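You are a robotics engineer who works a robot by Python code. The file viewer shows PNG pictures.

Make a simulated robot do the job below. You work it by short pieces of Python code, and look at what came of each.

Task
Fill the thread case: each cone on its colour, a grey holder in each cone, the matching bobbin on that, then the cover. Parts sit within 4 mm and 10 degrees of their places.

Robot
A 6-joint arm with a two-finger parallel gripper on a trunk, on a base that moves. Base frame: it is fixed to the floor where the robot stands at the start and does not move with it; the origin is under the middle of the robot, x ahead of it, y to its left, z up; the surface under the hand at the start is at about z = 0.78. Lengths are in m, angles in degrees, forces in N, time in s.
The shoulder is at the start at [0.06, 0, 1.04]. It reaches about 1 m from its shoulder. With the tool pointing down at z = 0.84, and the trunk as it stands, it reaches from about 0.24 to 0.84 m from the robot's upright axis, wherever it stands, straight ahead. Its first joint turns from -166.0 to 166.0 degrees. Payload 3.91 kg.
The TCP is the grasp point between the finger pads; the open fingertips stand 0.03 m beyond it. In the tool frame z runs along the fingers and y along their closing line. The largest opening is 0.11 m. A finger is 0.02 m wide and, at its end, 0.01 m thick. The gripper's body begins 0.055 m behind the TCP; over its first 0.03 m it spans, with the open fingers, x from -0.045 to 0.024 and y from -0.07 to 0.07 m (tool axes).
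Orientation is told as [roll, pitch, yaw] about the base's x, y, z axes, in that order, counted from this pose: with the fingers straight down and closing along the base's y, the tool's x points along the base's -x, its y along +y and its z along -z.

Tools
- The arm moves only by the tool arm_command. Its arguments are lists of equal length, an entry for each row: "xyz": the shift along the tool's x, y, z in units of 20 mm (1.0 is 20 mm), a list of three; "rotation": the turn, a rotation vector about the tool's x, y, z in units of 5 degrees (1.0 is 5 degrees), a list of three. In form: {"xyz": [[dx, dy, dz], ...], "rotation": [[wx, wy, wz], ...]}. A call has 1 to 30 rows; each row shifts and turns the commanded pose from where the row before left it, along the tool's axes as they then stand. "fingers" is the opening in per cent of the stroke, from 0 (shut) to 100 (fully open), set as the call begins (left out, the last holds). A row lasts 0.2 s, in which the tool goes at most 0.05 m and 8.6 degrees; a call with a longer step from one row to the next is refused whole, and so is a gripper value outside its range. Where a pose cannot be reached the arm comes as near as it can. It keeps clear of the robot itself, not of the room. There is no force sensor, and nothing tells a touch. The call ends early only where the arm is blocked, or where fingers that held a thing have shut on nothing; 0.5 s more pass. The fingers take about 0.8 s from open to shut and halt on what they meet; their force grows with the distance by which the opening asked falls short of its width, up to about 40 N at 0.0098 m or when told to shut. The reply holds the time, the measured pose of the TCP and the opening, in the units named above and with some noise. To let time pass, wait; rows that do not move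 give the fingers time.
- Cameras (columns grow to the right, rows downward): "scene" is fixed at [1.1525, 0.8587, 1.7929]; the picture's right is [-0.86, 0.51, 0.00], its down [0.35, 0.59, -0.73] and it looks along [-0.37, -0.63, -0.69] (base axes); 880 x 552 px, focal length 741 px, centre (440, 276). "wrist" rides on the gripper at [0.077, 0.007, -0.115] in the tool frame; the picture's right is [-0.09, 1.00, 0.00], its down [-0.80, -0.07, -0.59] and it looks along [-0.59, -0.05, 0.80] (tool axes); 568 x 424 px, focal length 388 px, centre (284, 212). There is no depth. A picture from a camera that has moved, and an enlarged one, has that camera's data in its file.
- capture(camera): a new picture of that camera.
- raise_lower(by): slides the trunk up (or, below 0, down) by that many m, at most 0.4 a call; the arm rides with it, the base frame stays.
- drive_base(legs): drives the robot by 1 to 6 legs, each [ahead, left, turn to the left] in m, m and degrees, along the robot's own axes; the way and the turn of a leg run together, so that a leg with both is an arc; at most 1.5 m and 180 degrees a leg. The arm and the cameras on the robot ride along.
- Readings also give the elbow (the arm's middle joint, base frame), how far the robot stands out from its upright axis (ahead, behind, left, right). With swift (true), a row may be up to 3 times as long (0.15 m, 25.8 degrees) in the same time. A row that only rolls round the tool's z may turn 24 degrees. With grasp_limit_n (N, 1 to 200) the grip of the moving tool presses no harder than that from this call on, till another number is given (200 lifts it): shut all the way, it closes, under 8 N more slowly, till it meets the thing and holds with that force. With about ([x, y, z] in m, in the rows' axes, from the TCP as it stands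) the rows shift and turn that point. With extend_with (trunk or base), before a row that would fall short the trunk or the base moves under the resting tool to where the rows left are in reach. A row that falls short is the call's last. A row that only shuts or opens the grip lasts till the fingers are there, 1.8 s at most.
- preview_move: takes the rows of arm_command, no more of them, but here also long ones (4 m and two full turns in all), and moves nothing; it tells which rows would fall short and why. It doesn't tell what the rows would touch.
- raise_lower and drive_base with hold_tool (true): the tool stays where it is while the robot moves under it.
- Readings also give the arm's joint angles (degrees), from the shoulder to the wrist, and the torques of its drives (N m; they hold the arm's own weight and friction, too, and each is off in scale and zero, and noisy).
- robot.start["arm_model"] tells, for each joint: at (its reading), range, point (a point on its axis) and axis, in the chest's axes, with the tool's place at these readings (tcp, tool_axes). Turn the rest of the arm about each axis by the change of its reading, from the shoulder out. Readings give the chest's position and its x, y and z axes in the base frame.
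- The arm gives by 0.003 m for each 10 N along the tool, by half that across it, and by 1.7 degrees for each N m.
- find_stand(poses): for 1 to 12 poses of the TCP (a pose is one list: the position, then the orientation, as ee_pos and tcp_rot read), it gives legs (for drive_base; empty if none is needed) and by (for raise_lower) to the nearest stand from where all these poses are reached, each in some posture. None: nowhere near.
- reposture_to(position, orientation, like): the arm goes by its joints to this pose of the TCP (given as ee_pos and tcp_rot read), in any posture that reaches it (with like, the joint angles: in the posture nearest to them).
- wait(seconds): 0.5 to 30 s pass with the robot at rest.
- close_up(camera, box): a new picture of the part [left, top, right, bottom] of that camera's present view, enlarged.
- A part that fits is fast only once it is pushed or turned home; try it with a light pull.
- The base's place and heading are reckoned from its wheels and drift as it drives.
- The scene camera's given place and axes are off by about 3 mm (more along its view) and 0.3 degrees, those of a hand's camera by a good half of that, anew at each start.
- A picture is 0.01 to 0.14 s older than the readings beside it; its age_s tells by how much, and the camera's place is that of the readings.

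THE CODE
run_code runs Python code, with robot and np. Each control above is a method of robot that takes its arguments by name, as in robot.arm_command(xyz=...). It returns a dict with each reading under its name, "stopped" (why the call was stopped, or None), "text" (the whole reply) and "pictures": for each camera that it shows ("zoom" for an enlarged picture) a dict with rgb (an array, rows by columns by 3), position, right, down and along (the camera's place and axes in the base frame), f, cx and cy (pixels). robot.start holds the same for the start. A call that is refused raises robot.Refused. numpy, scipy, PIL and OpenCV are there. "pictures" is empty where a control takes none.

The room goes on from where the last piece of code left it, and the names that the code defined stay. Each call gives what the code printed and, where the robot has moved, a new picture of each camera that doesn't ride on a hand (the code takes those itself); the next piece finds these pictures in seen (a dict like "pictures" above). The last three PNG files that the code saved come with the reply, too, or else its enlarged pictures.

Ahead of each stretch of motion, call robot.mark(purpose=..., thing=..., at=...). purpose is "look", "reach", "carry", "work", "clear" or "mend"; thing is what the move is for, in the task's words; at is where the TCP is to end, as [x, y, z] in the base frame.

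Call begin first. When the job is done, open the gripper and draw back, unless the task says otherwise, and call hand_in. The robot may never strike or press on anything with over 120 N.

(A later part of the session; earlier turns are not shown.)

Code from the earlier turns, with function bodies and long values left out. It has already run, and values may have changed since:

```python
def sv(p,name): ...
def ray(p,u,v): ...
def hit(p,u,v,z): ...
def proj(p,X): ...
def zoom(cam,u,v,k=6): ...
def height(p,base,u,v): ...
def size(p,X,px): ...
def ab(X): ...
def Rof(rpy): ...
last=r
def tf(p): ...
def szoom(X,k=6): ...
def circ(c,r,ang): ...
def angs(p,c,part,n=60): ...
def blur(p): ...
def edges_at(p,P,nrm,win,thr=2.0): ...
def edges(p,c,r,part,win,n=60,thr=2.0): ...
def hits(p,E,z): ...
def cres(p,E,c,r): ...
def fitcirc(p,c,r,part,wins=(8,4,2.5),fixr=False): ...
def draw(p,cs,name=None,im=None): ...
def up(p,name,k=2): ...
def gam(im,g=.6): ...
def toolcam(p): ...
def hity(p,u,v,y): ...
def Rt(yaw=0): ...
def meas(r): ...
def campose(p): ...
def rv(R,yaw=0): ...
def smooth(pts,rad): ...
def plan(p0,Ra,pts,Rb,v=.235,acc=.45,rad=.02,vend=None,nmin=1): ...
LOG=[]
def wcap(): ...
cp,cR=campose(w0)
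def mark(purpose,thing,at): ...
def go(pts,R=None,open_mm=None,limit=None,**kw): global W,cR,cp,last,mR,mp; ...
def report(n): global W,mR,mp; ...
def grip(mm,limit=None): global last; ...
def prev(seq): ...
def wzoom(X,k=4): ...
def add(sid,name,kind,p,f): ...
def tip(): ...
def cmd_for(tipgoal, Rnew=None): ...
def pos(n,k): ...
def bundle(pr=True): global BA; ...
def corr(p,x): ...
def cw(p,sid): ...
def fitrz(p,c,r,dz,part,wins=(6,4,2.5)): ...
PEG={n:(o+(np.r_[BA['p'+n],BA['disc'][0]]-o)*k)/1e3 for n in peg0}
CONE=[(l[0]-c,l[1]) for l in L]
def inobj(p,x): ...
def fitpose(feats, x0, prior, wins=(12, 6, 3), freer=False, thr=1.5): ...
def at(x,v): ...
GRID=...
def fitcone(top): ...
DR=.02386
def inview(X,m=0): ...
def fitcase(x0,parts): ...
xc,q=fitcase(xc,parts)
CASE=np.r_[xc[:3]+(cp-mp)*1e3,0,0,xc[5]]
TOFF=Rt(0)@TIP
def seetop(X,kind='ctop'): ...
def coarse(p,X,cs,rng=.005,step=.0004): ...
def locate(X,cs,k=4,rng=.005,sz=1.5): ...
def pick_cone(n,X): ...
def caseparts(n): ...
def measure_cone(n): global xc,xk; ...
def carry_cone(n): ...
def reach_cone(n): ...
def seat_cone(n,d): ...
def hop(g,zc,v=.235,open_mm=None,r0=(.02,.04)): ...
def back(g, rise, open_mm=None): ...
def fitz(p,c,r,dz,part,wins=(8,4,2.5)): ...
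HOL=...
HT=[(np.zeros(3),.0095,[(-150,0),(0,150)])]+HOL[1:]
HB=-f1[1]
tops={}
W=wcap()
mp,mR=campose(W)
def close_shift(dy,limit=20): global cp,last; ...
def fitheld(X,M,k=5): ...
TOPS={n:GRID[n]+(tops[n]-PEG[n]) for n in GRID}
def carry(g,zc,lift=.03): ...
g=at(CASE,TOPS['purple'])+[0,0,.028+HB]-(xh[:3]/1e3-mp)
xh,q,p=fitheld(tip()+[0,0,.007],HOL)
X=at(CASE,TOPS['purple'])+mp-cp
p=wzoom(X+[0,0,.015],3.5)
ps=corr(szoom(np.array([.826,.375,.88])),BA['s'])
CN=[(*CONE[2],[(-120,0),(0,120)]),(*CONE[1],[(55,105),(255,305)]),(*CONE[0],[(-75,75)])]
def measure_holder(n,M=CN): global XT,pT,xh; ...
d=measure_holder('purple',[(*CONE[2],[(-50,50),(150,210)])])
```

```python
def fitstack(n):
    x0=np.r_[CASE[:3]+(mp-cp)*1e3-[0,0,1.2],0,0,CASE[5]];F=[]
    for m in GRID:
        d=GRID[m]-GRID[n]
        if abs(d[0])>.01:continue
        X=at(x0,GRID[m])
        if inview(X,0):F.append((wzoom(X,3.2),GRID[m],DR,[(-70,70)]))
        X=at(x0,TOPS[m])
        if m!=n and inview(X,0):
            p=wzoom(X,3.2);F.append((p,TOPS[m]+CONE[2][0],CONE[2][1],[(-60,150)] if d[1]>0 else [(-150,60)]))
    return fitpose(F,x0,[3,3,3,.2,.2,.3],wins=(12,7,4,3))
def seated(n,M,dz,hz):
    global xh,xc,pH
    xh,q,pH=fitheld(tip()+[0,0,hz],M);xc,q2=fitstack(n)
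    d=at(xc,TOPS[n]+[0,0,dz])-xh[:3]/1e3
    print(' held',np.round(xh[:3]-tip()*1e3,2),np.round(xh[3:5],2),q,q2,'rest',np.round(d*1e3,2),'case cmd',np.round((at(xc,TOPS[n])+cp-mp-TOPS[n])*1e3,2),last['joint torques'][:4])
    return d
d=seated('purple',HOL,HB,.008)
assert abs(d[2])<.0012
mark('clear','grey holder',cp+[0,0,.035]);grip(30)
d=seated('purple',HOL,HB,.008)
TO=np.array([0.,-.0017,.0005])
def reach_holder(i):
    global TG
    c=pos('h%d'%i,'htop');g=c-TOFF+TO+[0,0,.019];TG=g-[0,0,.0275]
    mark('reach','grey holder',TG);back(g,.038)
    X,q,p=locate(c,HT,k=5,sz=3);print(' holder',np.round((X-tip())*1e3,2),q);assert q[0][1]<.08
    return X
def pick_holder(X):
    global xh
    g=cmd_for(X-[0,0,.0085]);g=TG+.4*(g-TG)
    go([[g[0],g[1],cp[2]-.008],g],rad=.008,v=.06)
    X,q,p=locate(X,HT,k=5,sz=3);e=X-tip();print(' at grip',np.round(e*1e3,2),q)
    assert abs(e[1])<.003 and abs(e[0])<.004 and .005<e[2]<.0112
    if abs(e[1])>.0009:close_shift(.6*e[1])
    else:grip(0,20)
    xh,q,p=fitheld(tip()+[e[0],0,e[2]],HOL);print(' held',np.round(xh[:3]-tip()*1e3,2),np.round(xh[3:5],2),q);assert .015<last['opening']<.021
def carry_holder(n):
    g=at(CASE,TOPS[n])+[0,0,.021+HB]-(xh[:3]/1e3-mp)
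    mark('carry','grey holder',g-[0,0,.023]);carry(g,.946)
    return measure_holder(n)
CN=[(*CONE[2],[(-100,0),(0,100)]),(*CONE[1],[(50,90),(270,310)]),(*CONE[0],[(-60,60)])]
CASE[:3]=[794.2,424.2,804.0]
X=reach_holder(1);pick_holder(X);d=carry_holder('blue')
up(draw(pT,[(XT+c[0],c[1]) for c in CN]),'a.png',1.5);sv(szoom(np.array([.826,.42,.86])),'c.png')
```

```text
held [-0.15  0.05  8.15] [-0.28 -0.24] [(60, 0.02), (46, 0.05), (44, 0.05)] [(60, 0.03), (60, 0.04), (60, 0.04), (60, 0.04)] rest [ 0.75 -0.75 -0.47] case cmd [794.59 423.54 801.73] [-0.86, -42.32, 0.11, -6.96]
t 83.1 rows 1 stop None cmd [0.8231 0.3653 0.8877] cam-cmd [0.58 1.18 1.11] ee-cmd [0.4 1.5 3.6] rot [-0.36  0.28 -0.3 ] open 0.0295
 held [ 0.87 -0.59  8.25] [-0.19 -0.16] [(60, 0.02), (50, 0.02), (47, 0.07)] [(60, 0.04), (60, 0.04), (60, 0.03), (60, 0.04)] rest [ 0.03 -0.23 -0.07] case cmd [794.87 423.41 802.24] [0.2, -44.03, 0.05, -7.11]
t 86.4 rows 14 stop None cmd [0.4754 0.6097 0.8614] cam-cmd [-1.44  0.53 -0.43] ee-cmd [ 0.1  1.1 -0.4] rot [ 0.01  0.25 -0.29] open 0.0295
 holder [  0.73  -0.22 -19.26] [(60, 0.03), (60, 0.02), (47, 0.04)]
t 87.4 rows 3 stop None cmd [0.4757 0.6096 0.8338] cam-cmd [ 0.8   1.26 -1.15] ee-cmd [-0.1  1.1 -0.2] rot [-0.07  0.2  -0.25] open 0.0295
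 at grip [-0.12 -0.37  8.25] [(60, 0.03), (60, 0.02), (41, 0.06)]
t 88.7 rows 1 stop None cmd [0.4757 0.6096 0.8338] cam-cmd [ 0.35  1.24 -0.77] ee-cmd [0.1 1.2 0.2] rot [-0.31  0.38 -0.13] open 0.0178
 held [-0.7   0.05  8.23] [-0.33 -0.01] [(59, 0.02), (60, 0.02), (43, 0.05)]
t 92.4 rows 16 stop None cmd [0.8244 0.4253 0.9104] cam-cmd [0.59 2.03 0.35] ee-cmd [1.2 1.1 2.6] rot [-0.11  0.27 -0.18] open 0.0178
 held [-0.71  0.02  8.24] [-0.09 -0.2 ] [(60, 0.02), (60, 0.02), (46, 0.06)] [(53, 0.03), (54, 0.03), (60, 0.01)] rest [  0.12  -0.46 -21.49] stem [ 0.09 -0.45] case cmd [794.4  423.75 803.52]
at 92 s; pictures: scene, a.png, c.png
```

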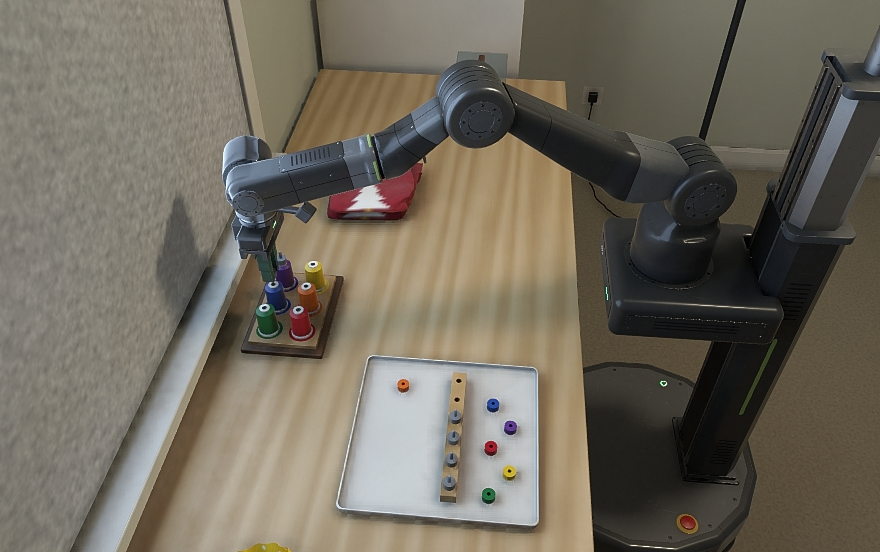

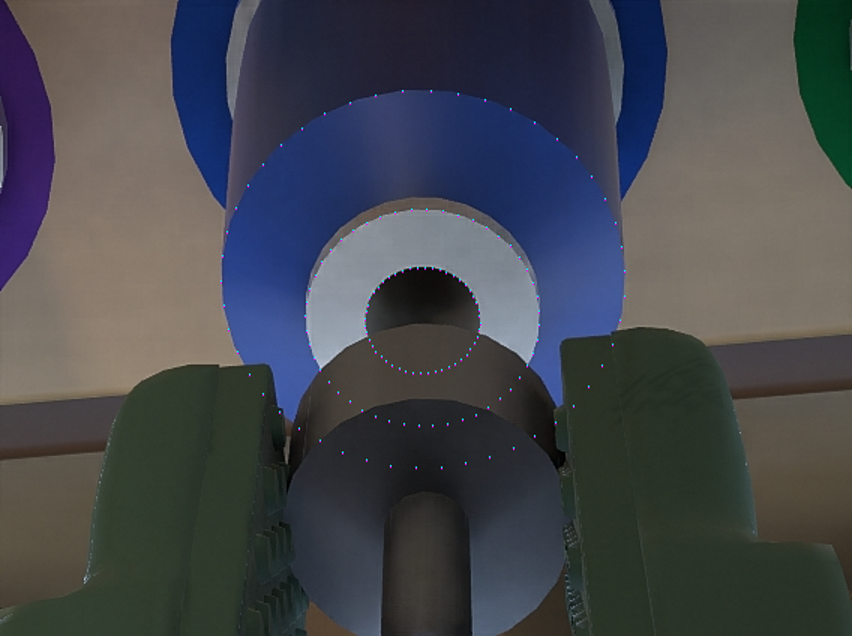

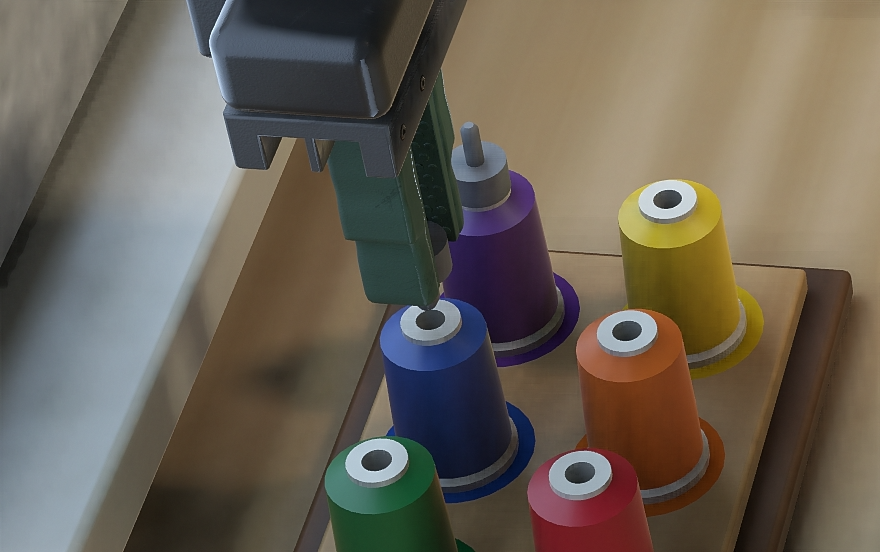

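```python
def seat_holder(n,d):
    assert np.linalg.norm(d[:2])<.0025
    e=d*[.6,.6,1]+[.0003,-.0003,-.0012]
    go([cp+[e[0],e[1],-.005],cp+e],v=.04,rad=.004)
    d=seated(n,HOL,HB,.008);assert abs(d[2])<.0015
    mark('clear','grey holder',cp+[0,0,.035]);grip(30)
CASE[:3]=[794.3,424.0,803.6]
seat_holder('blue',d)
for i,n in[(2,'green'),(3,'yellow')]:
    X=reach_holder(i);pick_holder(X);d=carry_holder(n);seat_holder(n,d)
up(W,'a.png',1.5);sv(szoom(np.array([.80,.43,.85])),'c.png')
```

```text
t 93.5 rows 4 stop None cmd [0.8247 0.4247 0.8877] cam-cmd [1.53 0.56 1.26] ee-cmd [0.6 0.5 3.3] rot [-0.18  0.19 -0.28] open 0.0178
 held [-0.92  0.04  8.53] [-0.26 -0.15] [(59, 0.03), (55, 0.09), (48, 0.06)] [(60, 0.03), (56, 0.03), (60, 0.03), (60, 0.04), (60, 0.03)] rest [ 0.35  0.56 -0.18] case cmd [794.78 424.19 802.43] [1.35, -41.67, 0.8, -6.78]
t 94.4 rows 1 stop None cmd [0.8247 0.4247 0.8877] cam-cmd [-0.45  0.11  1.6 ] ee-cmd [ 0.6 -0.1  1.8] rot [-0.17  0.39 -0.23] open 0.0296
t 97.4 rows 13 stop None cmd [0.4754 0.6497 0.8614] cam-cmd [ 0.37  1.59 -1.36] ee-cmd [0.8 1.2 1. ] rot [-0.16  0.28 -0.26] open 0.0296
 holder [ -0.07   0.15 -19.07] [(59, 0.02), (60, 0.02), (47, 0.05)]
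t 98.2 rows 3 stop None cmd [0.4754 0.6497 0.8339] cam-cmd [ 0.55  0.1  -1.14] ee-cmd [0.9 0.  0.4] rot [-0.1   0.29 -0.11] open 0.0296
 at grip [0.19 0.65 7.83] [(60, 0.02), (60, 0.02), (42, 0.06)]
t 99.6 rows 1 stop None cmd [0.4754 0.6497 0.8339] cam-cmd [-0.05 -0.84 -0.31] ee-cmd [0.7 0.2 0.6] rot [-0.38 -0.01 -0.21] open 0.0177
 held [0.54 0.06 8.47] [-0.41 -0.47] [(60, 0.02), (60, 0.02), (42, 0.05)]
t 103.2 rows 16 stop None cmd [0.8236 0.4848 0.9097] cam-cmd [ 2.29  1.36 -0.79] ee-cmd [0.9 1.2 1.3] rot [-0.21  0.13 -0.17] open 0.0177
 held [0.55 0.04 8.49] [-0.23 -0.42] [(59, 0.02), (60, 0.03), (49, 0.07)] [(48, 0.03), (50, 0.02), (60, 0.01)] rest [  0.36  -0.31 -19.94] stem [ 0.28 -0.27] case cmd [794.76 423.67 804.68]
t 104.3 rows 4 stop None cmd [0.8241 0.4844 0.8886] cam-cmd [0.63 2.05 0.83] ee-cmd [0.2 1.8 2.6] rot [-0.28  0.15 -0.19] open 0.0177
 held [0.1  0.12 9.14] [ 0.22 -0.38] [(60, 0.07), (60, 0.06), (47, 0.05)] [(60, 0.03), (55, 0.03), (60, 0.04), (26, 0.17), (60, 0.04)] rest [ 1.3   0.02 -0.53] case cmd [795.62 423.61 803.6 ] [1.14, -42.14, 0.34, -7.42]
t 105.6 rows 1 stop None cmd [0.8241 0.4844 0.8886] cam-cmd [ 0.14  1.3  -0.82] ee-cmd [1.3 2.9 1.4] rot [-0.22  0.25 -0.34] open 0.0298
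t 108.7 rows 13 stop None cmd [0.4754 0.6896 0.8614] cam-cmd [ 0.92  0.59 -1.5 ] ee-cmd [ 0.7  0.9 -0.1] rot [-0.34  0.26 -0.22] open 0.0298
 holder [ -0.37   0.14 -18.56] [(59, 0.02), (60, 0.02), (50, 0.05)]
t 109.6 rows 3 stop None cmd [0.4753 0.6897 0.8341] cam-cmd [-0.31  1.5  -1.49] ee-cmd [-0.5  1.   0.6] rot [-0.3   0.27 -0.2 ] open 0.0298
 at grip [0.81 0.23 8.03] [(60, 0.03), (60, 0.02), (42, 0.05)]
t 111.1 rows 1 stop None cmd [0.4753 0.6897 0.8341] cam-cmd [ 0.18 -1.46 -0.73] ee-cmd [1.2 0.6 1.1] rot [-0.13  0.5  -0.25] open 0.0177
 held [0.23 0.04 7.87] [-0.26 -0.03] [(59, 0.02), (60, 0.03), (47, 0.06)]
t 114.9 rows 17 stop None cmd [0.764  0.3646 0.9104] cam-cmd [ 1.61 -0.3   1.13] ee-cmd [1.5 1.4 2.6] rot [ 0.01  0.16 -0.16] open 0.0177
 held [0.17 0.02 7.96] [-0.15 -0.42] [(56, 0.02), (60, 0.02), (49, 0.06)] [(55, 0.03), (59, 0.02), (60, 0.01)] rest [ -0.35   0.37 -21.58] stem [-0.42  0.39] case cmd [794.06 424.42 803.12]
t 116.0 rows 4 stop None cmd [0.7641 0.3645 0.8876] cam-cmd [0.53 1.39 2.54] ee-cmd [0.3 0.1 2.7] rot [-0.04  0.07 -0.15] open 0.0177
 held [0.14 0.03 8.  ] [-0.27 -0.39] [(60, 0.02), (57, 0.02), (50, 0.07)] [(60, 0.04), (60, 0.03), (60, 0.03), (60, 0.04)] rest [-0.09  0.64  0.11] case cmd [794.31 424.62 802.07] [1.03, -37.8, 0.12, -6.36]
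t 116.8 rows 1 stop None cmd [0.7641 0.3645 0.8876] cam-cmd [ 0.9   1.01 -0.04] ee-cmd [ 1.  -1.1  1.8] rot [ 0.07  0.27 -0.18] open 0.0298
at 117 s; pictures: scene, a.png, c.png
```

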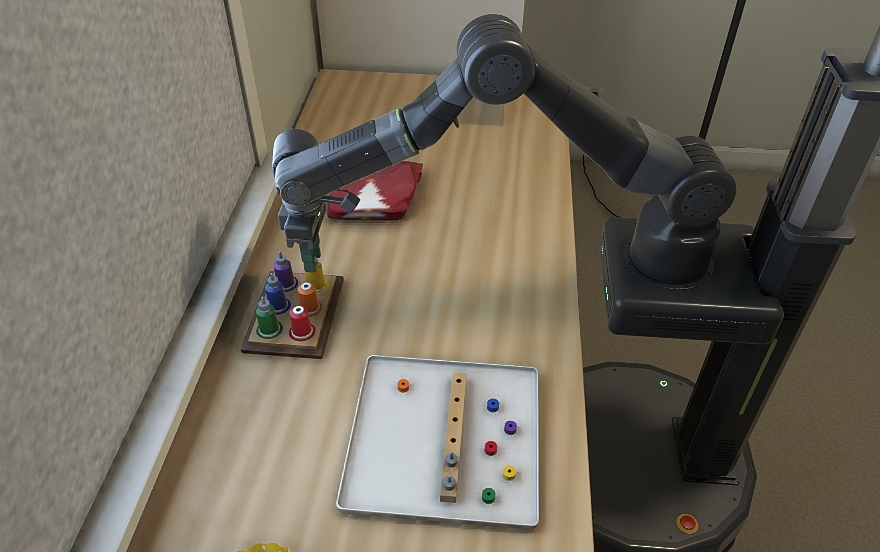

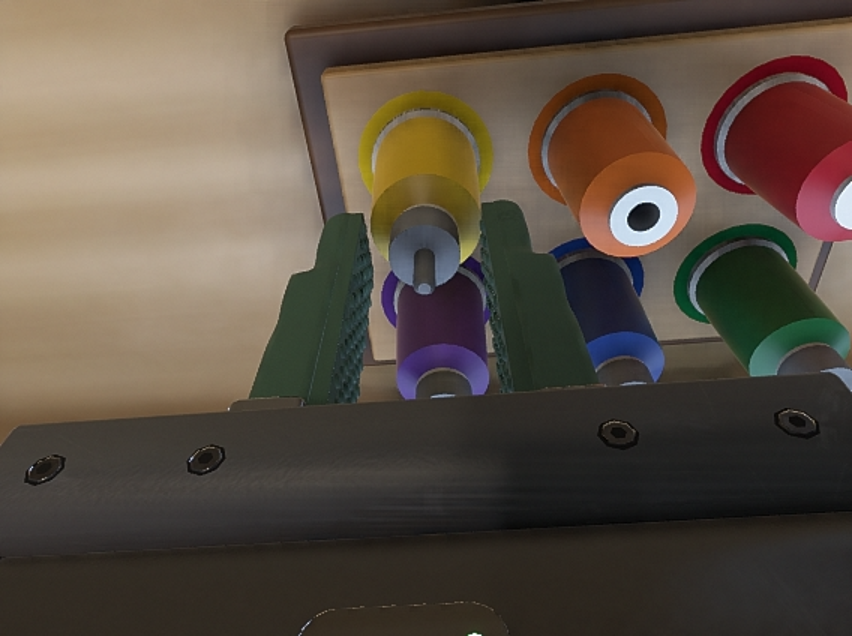

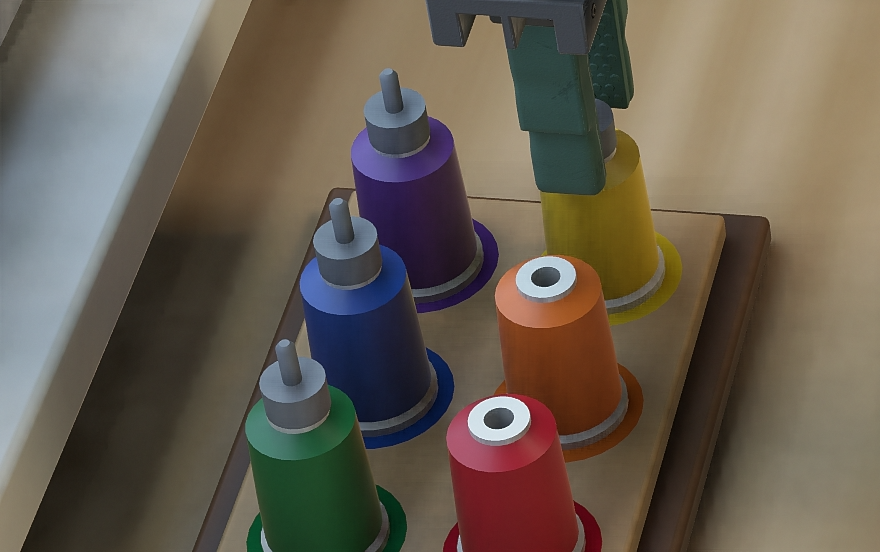

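```python
for i,n in[(4,'orange'),(5,'red')]:
    X=reach_holder(i);pick_holder(X);d=carry_holder(n);seat_holder(n,d)
BT=[(np.zeros(3),.01015,[(75,285)]),(np.zeros(3),.0031,'full')]
def reach_bobbin(n):
    global TG,pB
    c=pos('b'+n,'btop');g=c-TOFF+TO+[0,0,.012];TG=g-[0,0,.0205]
    mark('reach',n+' bobbin',TG)
    zc=cp[2]+(.038 if n=='purple' else .03);u=g[:2]-cp[:2];L=np.linalg.norm(u);m=cp[:2]+u*min(.16/L,.6)
    go([np.r_[cp[:2],zc],np.r_[m,zc],np.r_[g[:2],g[2]+.028],g],rad=[(.016,.035),.06,(.04,.024)])
    X,q,pB=locate(c,BT,k=5,sz=3);print(' bobbin',np.round((X-tip())*1e3,2),q);assert q[0][1]<.08
    return X
X=reach_bobbin('purple')
print(fitcirc(pB,X,.0031,'full'),fitcirc(pB,X,.01015,'far'),fitz(pB,X,.01015,-.0117,'near',wins=(5,3,2)))
up(draw(pB,[(X,.01015),(X,.0031),(X-[0,0,.0117],.01015)]),'a.png',2)
ps=corr(szoom(np.array([.796,.433,.84])),BA['s']);sv(ps,'c.png')
```

```text
t 120.0 rows 14 stop None cmd [0.4754 0.7296 0.8614] cam-cmd [-0.32  1.02  1.23] ee-cmd [0.1 1.2 1.2] rot [-0.12  0.14 -0.11] open 0.0298
 holder [  0.86   0.7  -20.87] [(59, 0.02), (60, 0.02), (50, 0.05)]
t 121.2 rows 3 stop None cmd [0.4758 0.7299 0.8331] cam-cmd [ 0.55  0.33 -0.48] ee-cmd [ 1.7 -0.8  1. ] rot [-0.08  0.25 -0.23] open 0.0298
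 at grip [-0.5   0.81  9.  ] [(60, 0.02), (60, 0.02), (43, 0.05)]
t 122.5 rows 1 stop None cmd [0.4758 0.7299 0.8331] cam-cmd [0.75 0.75 0.21] ee-cmd [ 1.7 -1.1  1.2] rot [-0.18  0.2  -0.19] open 0.0178
 held [-1.04  0.03  9.12] [-0.03 -0.17] [(60, 0.02), (60, 0.02), (42, 0.05)]
t 126.2 rows 17 stop None cmd [0.7646 0.4239 0.9091] cam-cmd [ 1.16  1.94 -0.45] ee-cmd [1.9 2.1 1.8] rot [-0.3   0.36 -0.17] open 0.0178
 held [-1.01  0.05  9.18] [-0.18 -0.09] [(58, 0.02), (60, 0.02), (50, 0.08)] [(55, 0.03), (55, 0.03), (60, 0.01)] rest [  0.14  -0.48 -21.15] stem [ 0.12 -0.44] case cmd [794.4 423.5 803.5]
t 127.3 rows 4 stop None cmd [0.7649 0.4233 0.8867] cam-cmd [1.83 1.62 1.84] ee-cmd [1.1 1.1 2.8] rot [-0.22  0.26 -0.11] open 0.0178
 held [-2.5   0.2  11.39] [ 0.14 -0.05] [(39, 0.03), (42, 0.09), (41, 0.05)] [(60, 0.04), (57, 0.04), (60, 0.03), (60, 0.04), (60, 0.03)] rest [ 1.42 -0.16 -1.94] case cmd [794.61 423.46 802.58] [1.19, -37.71, -0.37, -6.3]
Traceback (most recent call last):
  File "code31", line 3, in <module>
    X=reach_holder(i);pick_holder(X);d=carry_holder(n);seat_holder(n,d)
                                                       ~~~~~~~~~~~^^^^^
  File "code30", line 6, in seat_holder
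    d=seated(n,HOL,HB,.008);assert abs(d[2])<.0015
                                   ^^^^^^^^^^^^^^^
AssertionError
at 127 s; pictures: scene, 424_zoom.png, 425_zoom.png, 426_zoom.png
```

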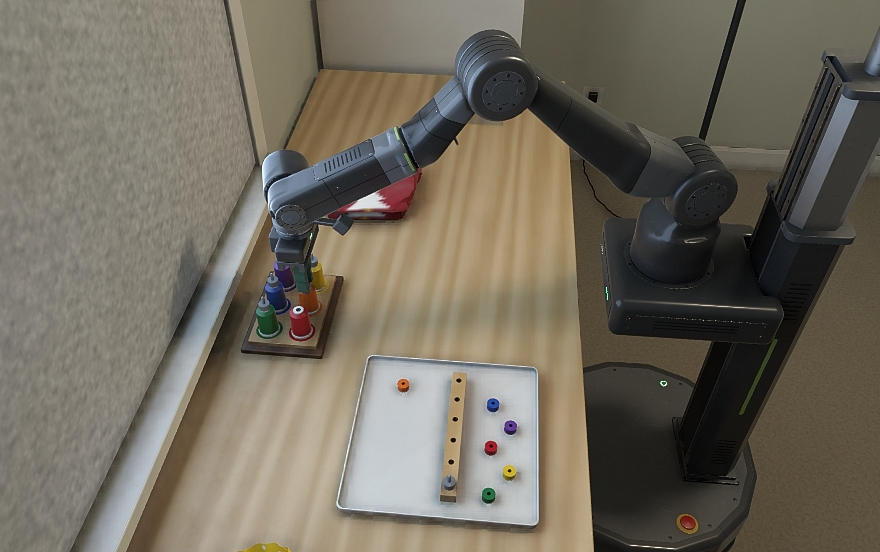

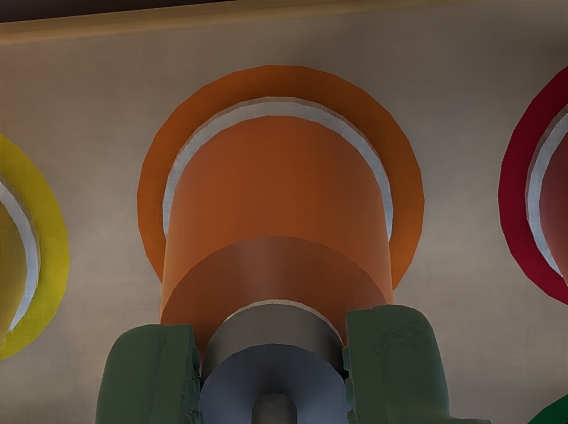

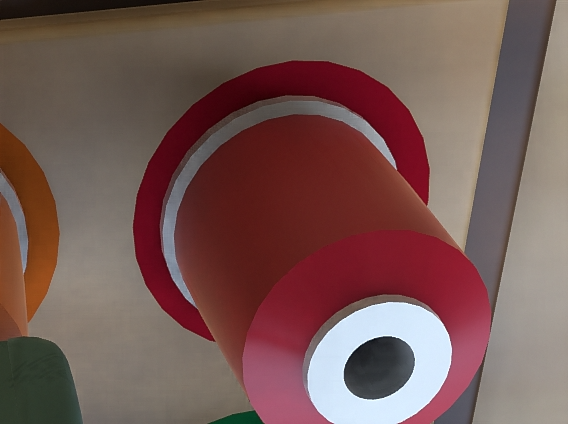

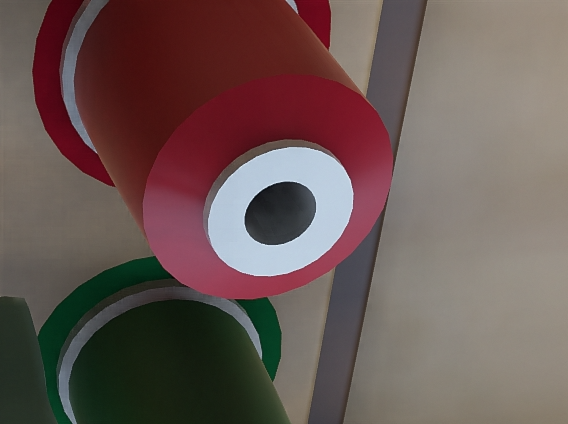

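```python
def refit(inh,M,k=5):
    X=tip()+inh;p=wzoom(X,k);x,q=fitpose([(p,)+tuple(c) for c in M],list(X*1e3)+[0,0,0],[5,5,5,3,3,.001],wins=(4,3,2.5));return x,q,p
xh,q,p=refit(np.array([-1.01,.05,9.18])/1e3,HOL);print(xh[:3]-tip()*1e3,xh[3:5],q,(at(xc,TOPS['orange']+[0,0,HB])*1e3-xh[:3]))
up(draw(inobj(p,xh),[c[:2] for c in HOL]),'a.png',1.5)
```

```text
[-1.0504  0.0395  9.2277] [-0.1082 -0.2181] [(60, 0.02), (57, 0.02), (37, 0.04)] [-0.0284  0.0031  0.2264]
at 127 s; pictures: a.png
```

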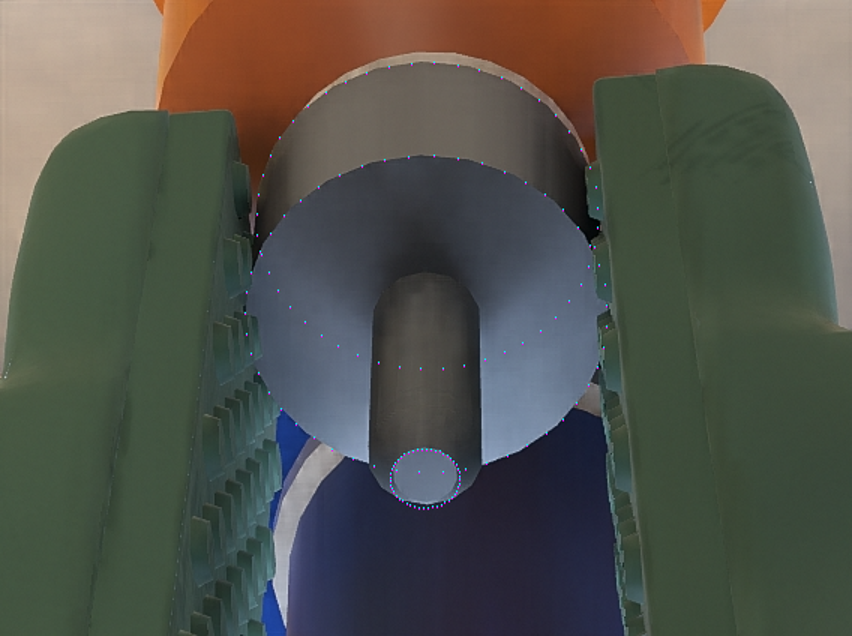

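```python
def seated(n,M,dz,inh):
    global xh,xc,pH
    xh,q,pH=refit(inh,M);xc,q2=fitstack(n)
    d=at(xc,TOPS[n]+[0,0,dz])-xh[:3]/1e3
    print(' held',np.round(xh[:3]-tip()*1e3,2),np.round(xh[3:5],2),q,q2,'rest',np.round(d*1e3,2),'case cmd',np.round((at(xc,TOPS[n])+cp-mp-TOPS[n])*1e3,2),last['joint torques'][:4])
    assert q[0][0]>40 and q[0][1]<.06
    return d
def seat_holder(n,d):
    assert np.linalg.norm(d[:2])<.0025
    inh=xh[:3]/1e3-tip();e=d*[.6,.6,1]+[.0003,-.0002,-.0011]
    go([cp+[e[0],e[1],-.005],cp+e],v=.04,rad=.004)
    d=seated(n,HOL,HB,inh);assert abs(d[2])<.0015
    mark('clear','grey holder',cp+[0,0,.035]);grip(30)
mark('clear','grey holder',cp+[0,0,.035]);grip(30)
TO=np.array([0.,-.0013,.0005])
X=reach_holder(5);pick_holder(X);d=carry_holder('red');seat_holder('red',d)
BT=[(np.zeros(3),.01015,[(75,285)]),(np.zeros(3),.0031,'full')]
def reach_bobbin(n):
    global TG,pB
    c=pos('b'+n,'btop');g=c-TOFF+TO+[0,0,.012];TG=g-[0,0,.0205]
    mark('reach',n+' bobbin',TG)
    zc=cp[2]+(.038 if n=='purple' else .03);u=g[:2]-cp[:2];L=np.linalg.norm(u);m=cp[:2]+u*min(.16/L,.6)
    go([np.r_[cp[:2],zc],np.r_[m,zc],np.r_[g[:2],g[2]+.028],g],rad=[(.016,.035),.06,(.04,.024)])
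    X,q,pB=locate(c,BT,k=5,sz=3);print(' bobbin',np.round((X-tip())*1e3,2),q);assert q[0][1]<.08
    return X
X=reach_bobbin('purple')
print(fitcirc(pB,X,.0031,'full'),fitcirc(pB,X,.01015,'far'),fitz(pB,X,.01015,-.0117,'near',wins=(5,3,2)))
up(draw(pB,[(X,.01015),(X,.0031),(X-[0,0,.0117],.01015)]),'a.png',2)
ps=corr(szoom(np.array([.796,.433,.84])),BA['s']);sv(ps,'c.png')
```

```text
t 128.2 rows 1 stop None cmd [0.7649 0.4233 0.8867] cam-cmd [0.58 2.07 0.63] ee-cmd [-0.4  1.3  1.8] rot [-0.19  0.41 -0.14] open 0.0296
t 131.6 rows 14 stop None cmd [0.4754 0.77   0.8614] cam-cmd [1.12 0.98 0.16] ee-cmd [1.2 0.4 0.6] rot [-0.29  0.36 -0.15] open 0.0296
 holder [  0.06  -0.49 -19.56] [(60, 0.02), (60, 0.02), (53, 0.07)]
t 132.7 rows 3 stop None cmd [0.4754 0.7698 0.8337] cam-cmd [1.86 0.61 0.23] ee-cmd [ 1.7 -0.8  0.5] rot [-0.28  0.32 -0.13] open 0.0296
 at grip [-0.6  -0.81  8.15] [(60, 0.03), (60, 0.03), (42, 0.05)]
t 133.6 rows 1 stop None cmd [0.4754 0.7698 0.8337] cam-cmd [-0.5   0.83 -0.32] ee-cmd [0.9 0.8 1.3] rot [-0.02  0.18 -0.04] open 0.0178
 held [-0.11  0.03  8.23] [-0.29  0.05] [(59, 0.02), (60, 0.02), (43, 0.06)]
t 137.4 rows 16 stop None cmd [0.764  0.4839 0.91  ] cam-cmd [2.09 2.65 1.67] ee-cmd [0.4 2.2 3. ] rot [-0.04  0.18 -0.15] open 0.0177
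 held [-0.14  0.03  8.34] [-0.25 -0.02] [(60, 0.03), (59, 0.02), (48, 0.06)] [(51, 0.03), (48, 0.02), (60, 0.01)] rest [  0.09  -1.48 -20.75] stem [ 0.09 -1.44] case cmd [794.43 422.5  803.96]
t 138.5 rows 4 stop None cmd [0.7644 0.4828 0.8881] cam-cmd [1.13 1.73 1.73] ee-cmd [1.6 1.6 2.4] rot [-0.08  0.18 -0.15] open 0.0177
 held [-0.17  0.03  8.39] [-0.24 -0.02] [(60, 0.03), (55, 0.02), (39, 0.04)] [(60, 0.05), (56, 0.06), (60, 0.04), (55, 0.04), (60, 0.04)] rest [0.18 0.69 0.04] case cmd [794.85 423.58 802.95] [-0.05, -40.11, -0.38, -6.82]
t 139.3 rows 1 stop None cmd [0.7644 0.4828 0.8881] cam-cmd [1.18 1.23 1.56] ee-cmd [1.7 1.2 2.3] rot [-0.13  0.24 -0.16] open 0.0297
t 143.3 rows 14 stop None cmd [0.3855 0.6491 0.8371] cam-cmd [ 3.04  1.68 -0.7 ] ee-cmd [1.8 2.5 0.6] rot [-0.09  0.12 -0.23] open 0.0297
 bobbin [ -1.68  -1.61 -11.27] [(60, 0.02), (60, 0.02)]
(array([0.3874, 0.6488, 0.7984]), np.float64(0.003121278063408473), np.float64(0.007990647644129769), 60) (array([0.3874, 0.6488, 0.7984]), np.float64(0.010135157059647189), np.float64(0.022676588270367434), 60) (0.01015, np.float64(-0.011634165660240467), np.float64(0.024574198677908624), 43)
at 143 s; pictures: scene, a.png, c.png
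```

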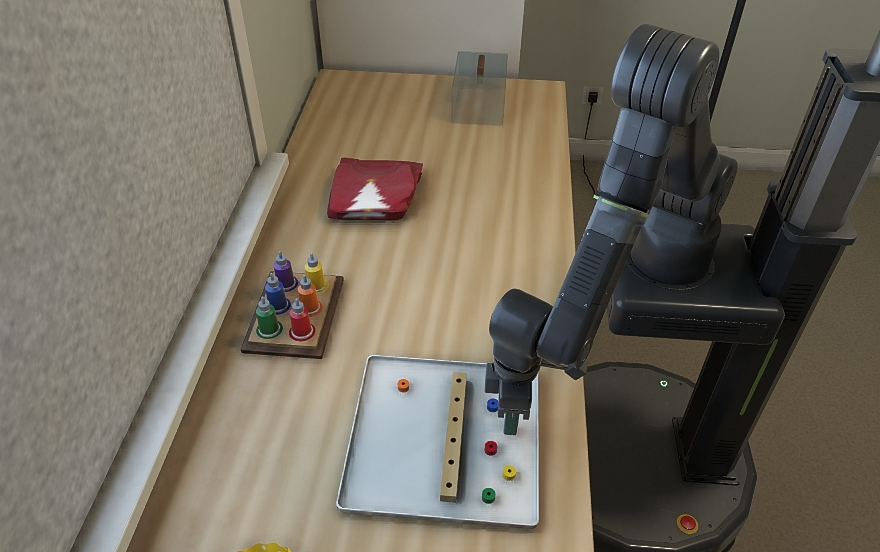

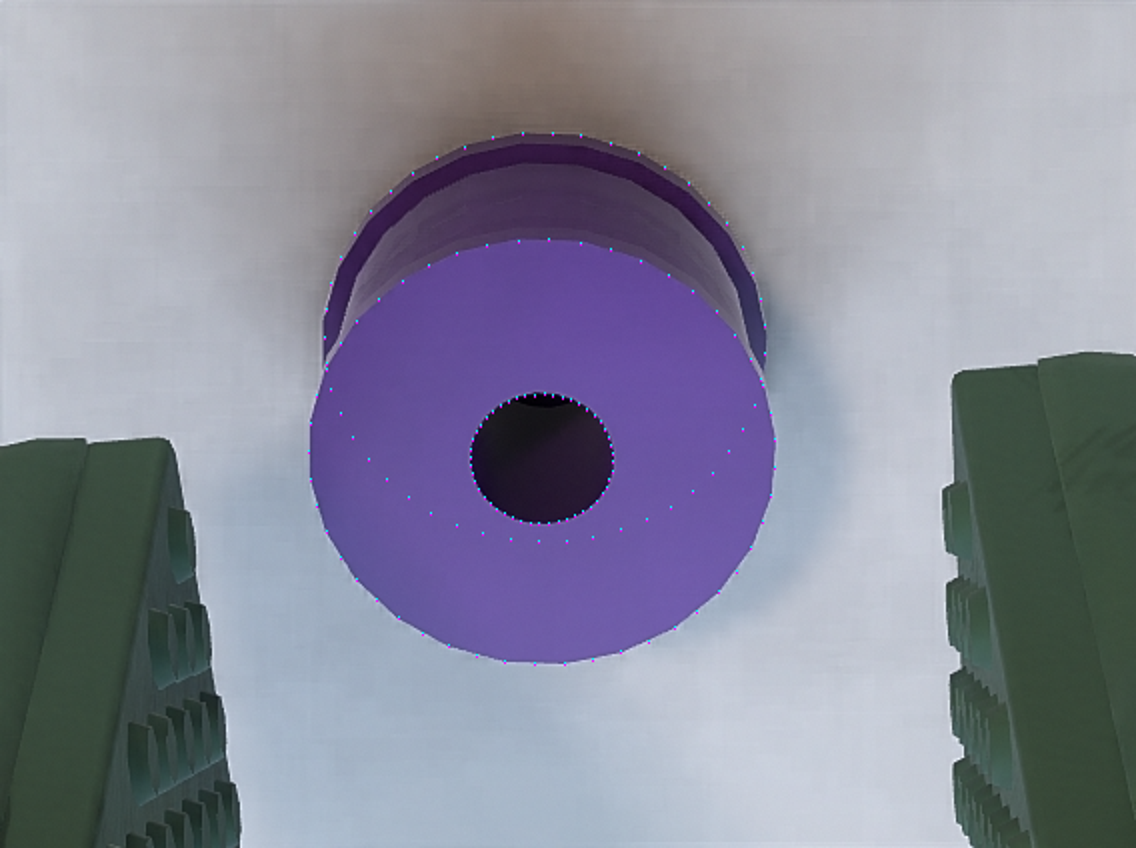

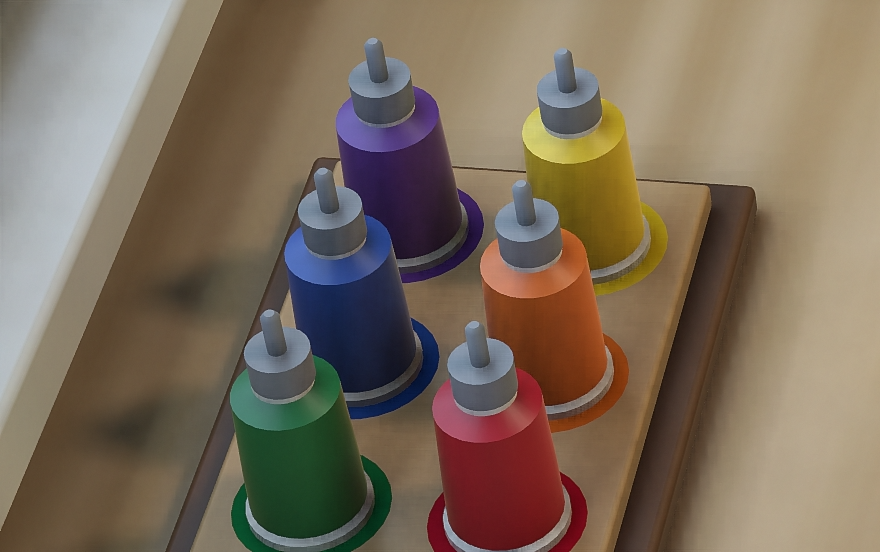

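```python
HTOP={}
for n in GRID:
    X0=coarse(ps,tops[n]+[0,0,HB],[(np.zeros(3),.0095,[(-150,0),(0,150)])],.002,.0002);f=fitcirc(ps,X0,.0095,[(-150,0),(0,150)],wins=(4,3,2));HTOP[n]=GRID[n]+f[0]-PEG[n]
    f2=fitcirc(ps,tops[n]+CONE[2][0],CONE[2][1],[(-60,60),(95,130),(230,265)],wins=(5,3,2),fixr=True)
    print(n,np.round((f[0]-PEG[n])*1e3,2),np.round(f[1:],4),'cone',np.round((f2[0]-PEG[n])*1e3,2),np.round((TOPS[n]-GRID[n])*1e3,2),round(f2[2],3))
    TOPS[n][:2]=(GRID[n]+f2[0]-PEG[n])[:2]
BH=.0117
BT=[(np.zeros(3),.01014,[(75,285)]),(np.zeros(3),.00312,'full')]
BOB=[(np.zeros(3),.01014,[(-65,65),(115,245)]),(np.zeros(3),.00312,'full'),(np.array([0,0,-.01165]),.01014,[(-55,55)])]
def fitbob(inh):
    X=tip()+inh;p=wzoom(X,5);X=coarse(p,X,BOB[:2],.003,.0002);F=[(p,)+tuple(c) for c in BOB]
    x,q=fitpose(F[:2],list(X*1e3)+[0,0,0],[5,5,2,.01,.01,.001],wins=(6,4))
    x1,q=fitpose(F[:2],x[:6],[5,5,5,1,5,.001],wins=(4,3))
    x,q=fitpose(F,x1[:6],[5,5,5,3,3,.001],wins=(3.5,3,2.5))
    print(' held',np.round(x[:3]-tip()*1e3,2),np.round(x[3:5],2),np.round(x1[3:5],2),q)
    return x,q,p
def pick_bobbin(X):
    global xh,pH
    g=cmd_for(X-[0,0,.009]);g=TG+.55*(g-TG)
    go([[g[0],g[1],cp[2]-.007],g],rad=.007,v=.06)
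    X,q,p=locate(X,BT,k=5,sz=3);e=X-tip();print(' at grip',np.round(e*1e3,2),q)
    assert abs(e[1])<.003 and abs(e[0])<.004 and .006<e[2]<.0118
    grip(0,20)
    xh,q,pH=fitbob(np.array([e[0],0,e[2]]));assert .016<last['opening']<.022
HN=[(np.zeros(3),.0095,[(-50,50)]),(np.array([0,0,-HB]),.0095,[(-60,60)])]
def measure_bobbin(n):
    global xh,xc,XT,pT,pH
    xh,q,pH=fitbob(INH);xc,q2=fitstack(n);X1=at(xc,HTOP[n])
    pT=wzoom(X1,4.5);x,q3=fitpose([(pT,)+tuple(c) for c in HN[:1]],list(X1*1e3)+list(xc[3:6]),[1,1,.01,.001,.001,.001],wins=(6,4,3));XT=x[:3]/1e3
    d=at(x,[0,0,.014])-at(xh,[0,0,-BH])-[0,0,.014]
    print(' ',q2,q3,'direct-map',np.round((XT-X1)*1e3,2),'rest',np.round(d*1e3,2),'case cmd',np.round((XT+cp-mp-HTOP[n])*1e3,2))
    assert q[0][1]<.08 and np.linalg.norm(XT-X1)<.0008 and np.linalg.norm(xh[3:5])<3.5
    return d
def carry_bobbin(n,bias=(0,0,0)):
    global INH
    INH=xh[:3]/1e3-tip()
    g=at(CASE,HTOP[n])+[0,0,.0195+BH]-(xh[:3]/1e3-mp)+bias
    mark('carry',n+' bobbin',g-[0,0,.02])
    zc=.95;u=g[:2]-cp[:2];L=np.linalg.norm(u);m=g[:2]-u*min(.17/L,.6)
    go([np.r_[cp[:2],cp[2]+.06],np.r_[m,zc],np.r_[g[:2],zc],g],rad=[(.04,.04),.06,(.05,.016)],vend=(.022,.04))
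    return measure_bobbin(n)
CASE[:3]=[794.4,424.0,803.4]
pick_bobbin(X);up(draw(inobj(pH,xh),[c[:2] for c in BOB]),'b.png',1.5)
d=carry_bobbin('purple')
up(draw(pT,[(XT+c[0],c[1]) for c in HN]),'a.png',1.5);sv(szoom(np.array([.826,.375,.88])),'c.png')
```

```text
purple [-0.4   0.68 66.92] [ 0.0095  0.0265 60.    ] cone [-0.37  0.56 49.93] [-0.39  0.53 55.9 ] 0.035
yellow [ 0.43 -0.41 66.92] [ 0.0095  0.0376 58.    ] cone [ 0.42  0.14 49.93] [ 0.37  0.17 55.9 ] 0.039
blue [-0.2  -0.19 66.92] [ 0.0095  0.0347 60.    ] cone [ 0.03 -0.2  49.93] [-0.09  0.65 55.9 ] 0.062
orange [-0.3  -0.77 66.92] [ 0.0095  0.0242 60.    ] cone [-0.29 -0.39 49.93] [-0.27 -0.54 55.9 ] 0.03
green [-0.3   0.19 66.92] [ 0.0095  0.0266 59.    ] cone [-0.01  0.52 49.93] [ 0.39  0.38 55.9 ] 0.052
red [-0.22 -0.97 66.92] [ 0.0095  0.0366 60.    ] cone [-0.18 -0.46 49.93] [ 0.06 -0.52 55.9 ] 0.042
t 144.3 rows 3 stop None cmd [0.3846 0.6483 0.8167] cam-cmd [ 1.43  0.32 -0.03] ee-cmd [ 1.9  1.3 -0.2] rot [-0.07  0.19 -0.09] open 0.0297
 at grip [-0.66  0.96  8.79] [(60, 0.03), (60, 0.01)]
t 145.3 rows 1 stop None cmd [0.3846 0.6483 0.8167] cam-cmd [1.64 0.52 0.39] ee-cmd [2.1 1.5 0.2] rot [-0.16  0.26 -0.08] open 0.0195
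 held [-0.14  0.08  8.52] [-0.44  0.03] [-0.35  0.  ] [(59, 0.03), (60, 0.01), (55, 0.02)]
t 149.9 rows 18 stop None cmd [0.8236 0.365  0.9197] cam-cmd [0.16 1.89 1.29] ee-cmd [1.  1.7 2. ] rot [-0.23  0.26 -0.09] open 0.0195
 held [-0.16  0.1   8.63] [-0.52  0.05] [-0.41  0.  ] [(58, 0.02), (60, 0.01), (60, 0.03)]
  [(60, 0.03), (60, 0.03), (57, 0.03), (60, 0.04), (57, 0.02)] [(60, 0.02)] direct-map [ 0.08  0.07 -0.  ] rest [  0.38  -0.93 -19.66] case cmd [794.67 422.91 803.35]
at 150 s; pictures: scene, b.png, a.png, c.png
```

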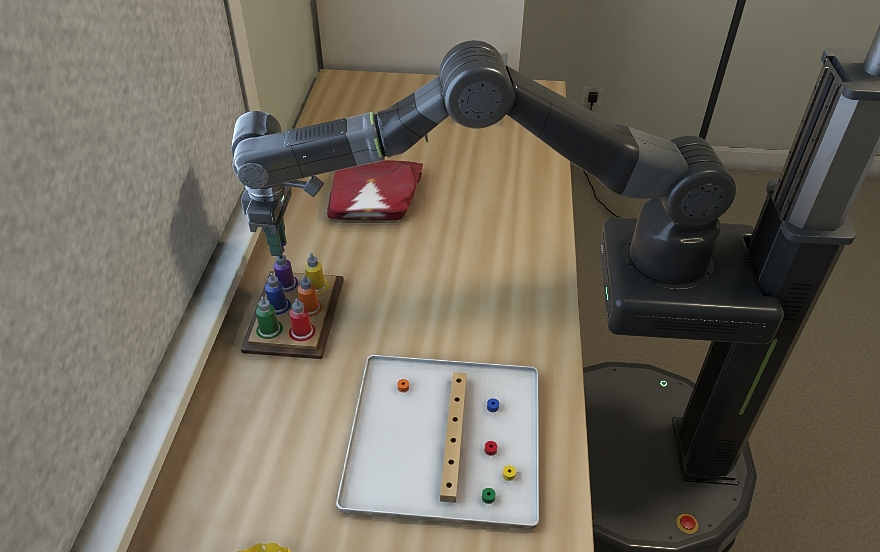

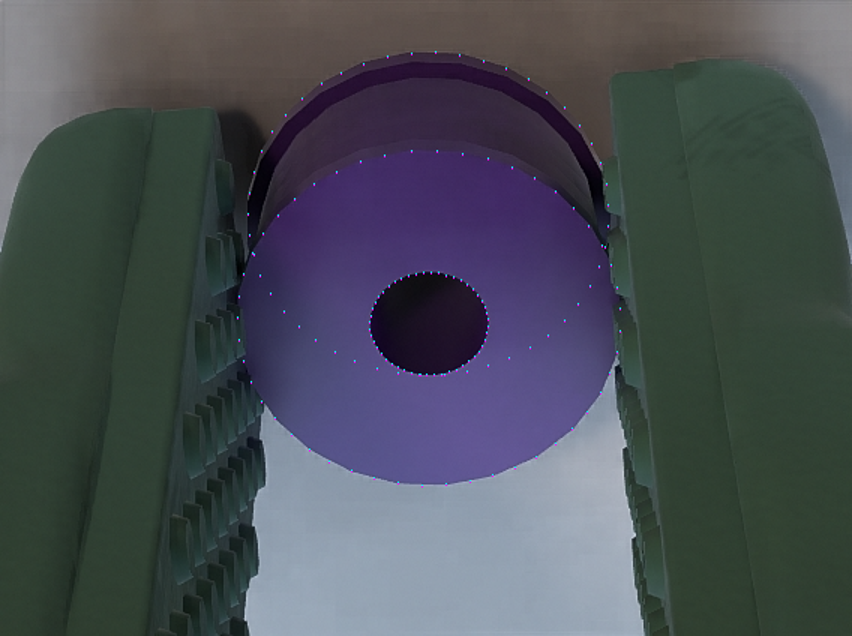

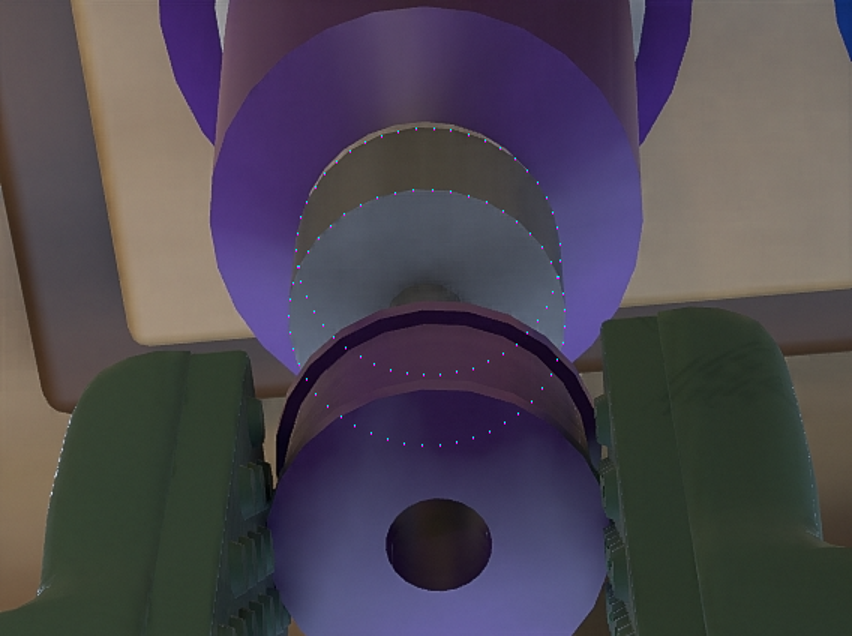

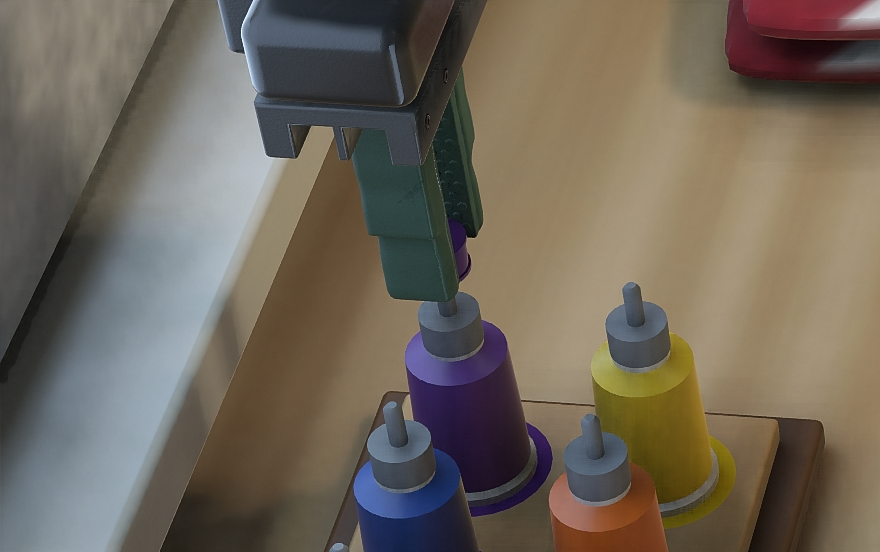

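```python
def seat_bobbin(n,d):
    global xh,xc,pH
    assert np.linalg.norm(d[:2])<.0022
    e=d*[.6,.6,1]+[.0002,0,-.001]
    go([cp+[e[0],e[1],-.003],cp+e],v=.033,rad=.003)
    xh,q,pH=refit(INH,[BOB[0],BOB[2]]);xc,q2=fitstack(n)
    r=at(xc,HTOP[n]+[0,0,BH])-xh[:3]/1e3
    print(' seated',np.round(xh[:3]-tip()*1e3,2),np.round(xh[3:5],2),q,q2,'rest',np.round(r*1e3,2),'case cmd',np.round((at(xc,HTOP[n])+cp-mp-HTOP[n])*1e3,2),last['joint torques'][:4])
    assert q[0][0]>40 and q[0][1]<.06 and abs(r[2])<.0015
    mark('clear',n+' bobbin',cp+[0,0,.03]);grip(31)
seat_bobbin('purple',d);up(pH,'b.png',1.5)
X=reach_bobbin('blue');pick_bobbin(X);d=carry_bobbin('blue',(0,-.0003,0))
up(draw(pT,[(XT+c[0],c[1]) for c in HN]),'a.png',1.5);sv(szoom(np.array([.826,.40,.87])),'c.png')
```

```text
t 151.1 rows 4 stop None cmd [0.824  0.3644 0.899 ] cam-cmd [1.87 2.11 2.01] ee-cmd [0.2 3.1 3.5] rot [-0.3   0.22 -0.15] open 0.0195
 seated [-0.17  0.11  8.65] [-0.56  0.06] [(58, 0.02), (56, 0.02)] [(60, 0.04), (60, 0.04), (56, 0.03), (60, 0.03), (55, 0.02)] rest [-0.02 -0.3  -0.77] case cmd [794.73 423.06 801.6 ] [0.51, -41.27, 0.18, -7.71]
t 152.1 rows 1 stop None cmd [0.824  0.3644 0.899 ] cam-cmd [1.11 0.21 0.61] ee-cmd [1.3 1.4 2.8] rot [-0.23  0.29 -0.14] open 0.0315
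t 156.2 rows 15 stop None cmd [0.4155 0.6071 0.8371] cam-cmd [1.55 0.86 0.38] ee-cmd [0.8 0.7 2. ] rot [-0.02  0.2  -0.14] open 0.0315
 bobbin [ -0.63  -0.55 -12.27] [(60, 0.02), (60, 0.01)]
t 157.2 rows 3 stop None cmd [0.4151 0.6068 0.8161] cam-cmd [2.07 2.35 0.28] ee-cmd [1.1 2.4 1.2] rot [-0.02  0.14 -0.21] open 0.0315
 at grip [-0.58 -0.93  8.14] [(60, 0.02), (60, 0.01)]
t 158.1 rows 1 stop None cmd [0.4151 0.6068 0.8161] cam-cmd [0.81 1.36 1.1 ] ee-cmd [-0.7  0.6  1.2] rot [-0.27  0.3  -0.26] open 0.0198
 held [-0.85  0.08  8.71] [-0.32  0.09] [-0.28  0.14] [(59, 0.02), (60, 0.01), (54, 0.02)]
t 162.4 rows 17 stop None cmd [0.8246 0.4239 0.9195] cam-cmd [-0.86  2.59  1.47] ee-cmd [-0.1  3.3  2.3] rot [-0.23  0.34 -0.11] open 0.0195
 held [-0.86  0.08  8.79] [-0.26  0.07] [-0.2   0.03] [(59, 0.02), (60, 0.01), (60, 0.02)]
  [(60, 0.04), (54, 0.03), (60, 0.03), (60, 0.04), (57, 0.02)] [(60, 0.02)] direct-map [ 0.02  0.06 -0.  ] rest [  1.24  -1.64 -19.99] case cmd [795.58 421.98 802.99]
at 162 s; pictures: scene, b.png, a.png, c.png
```

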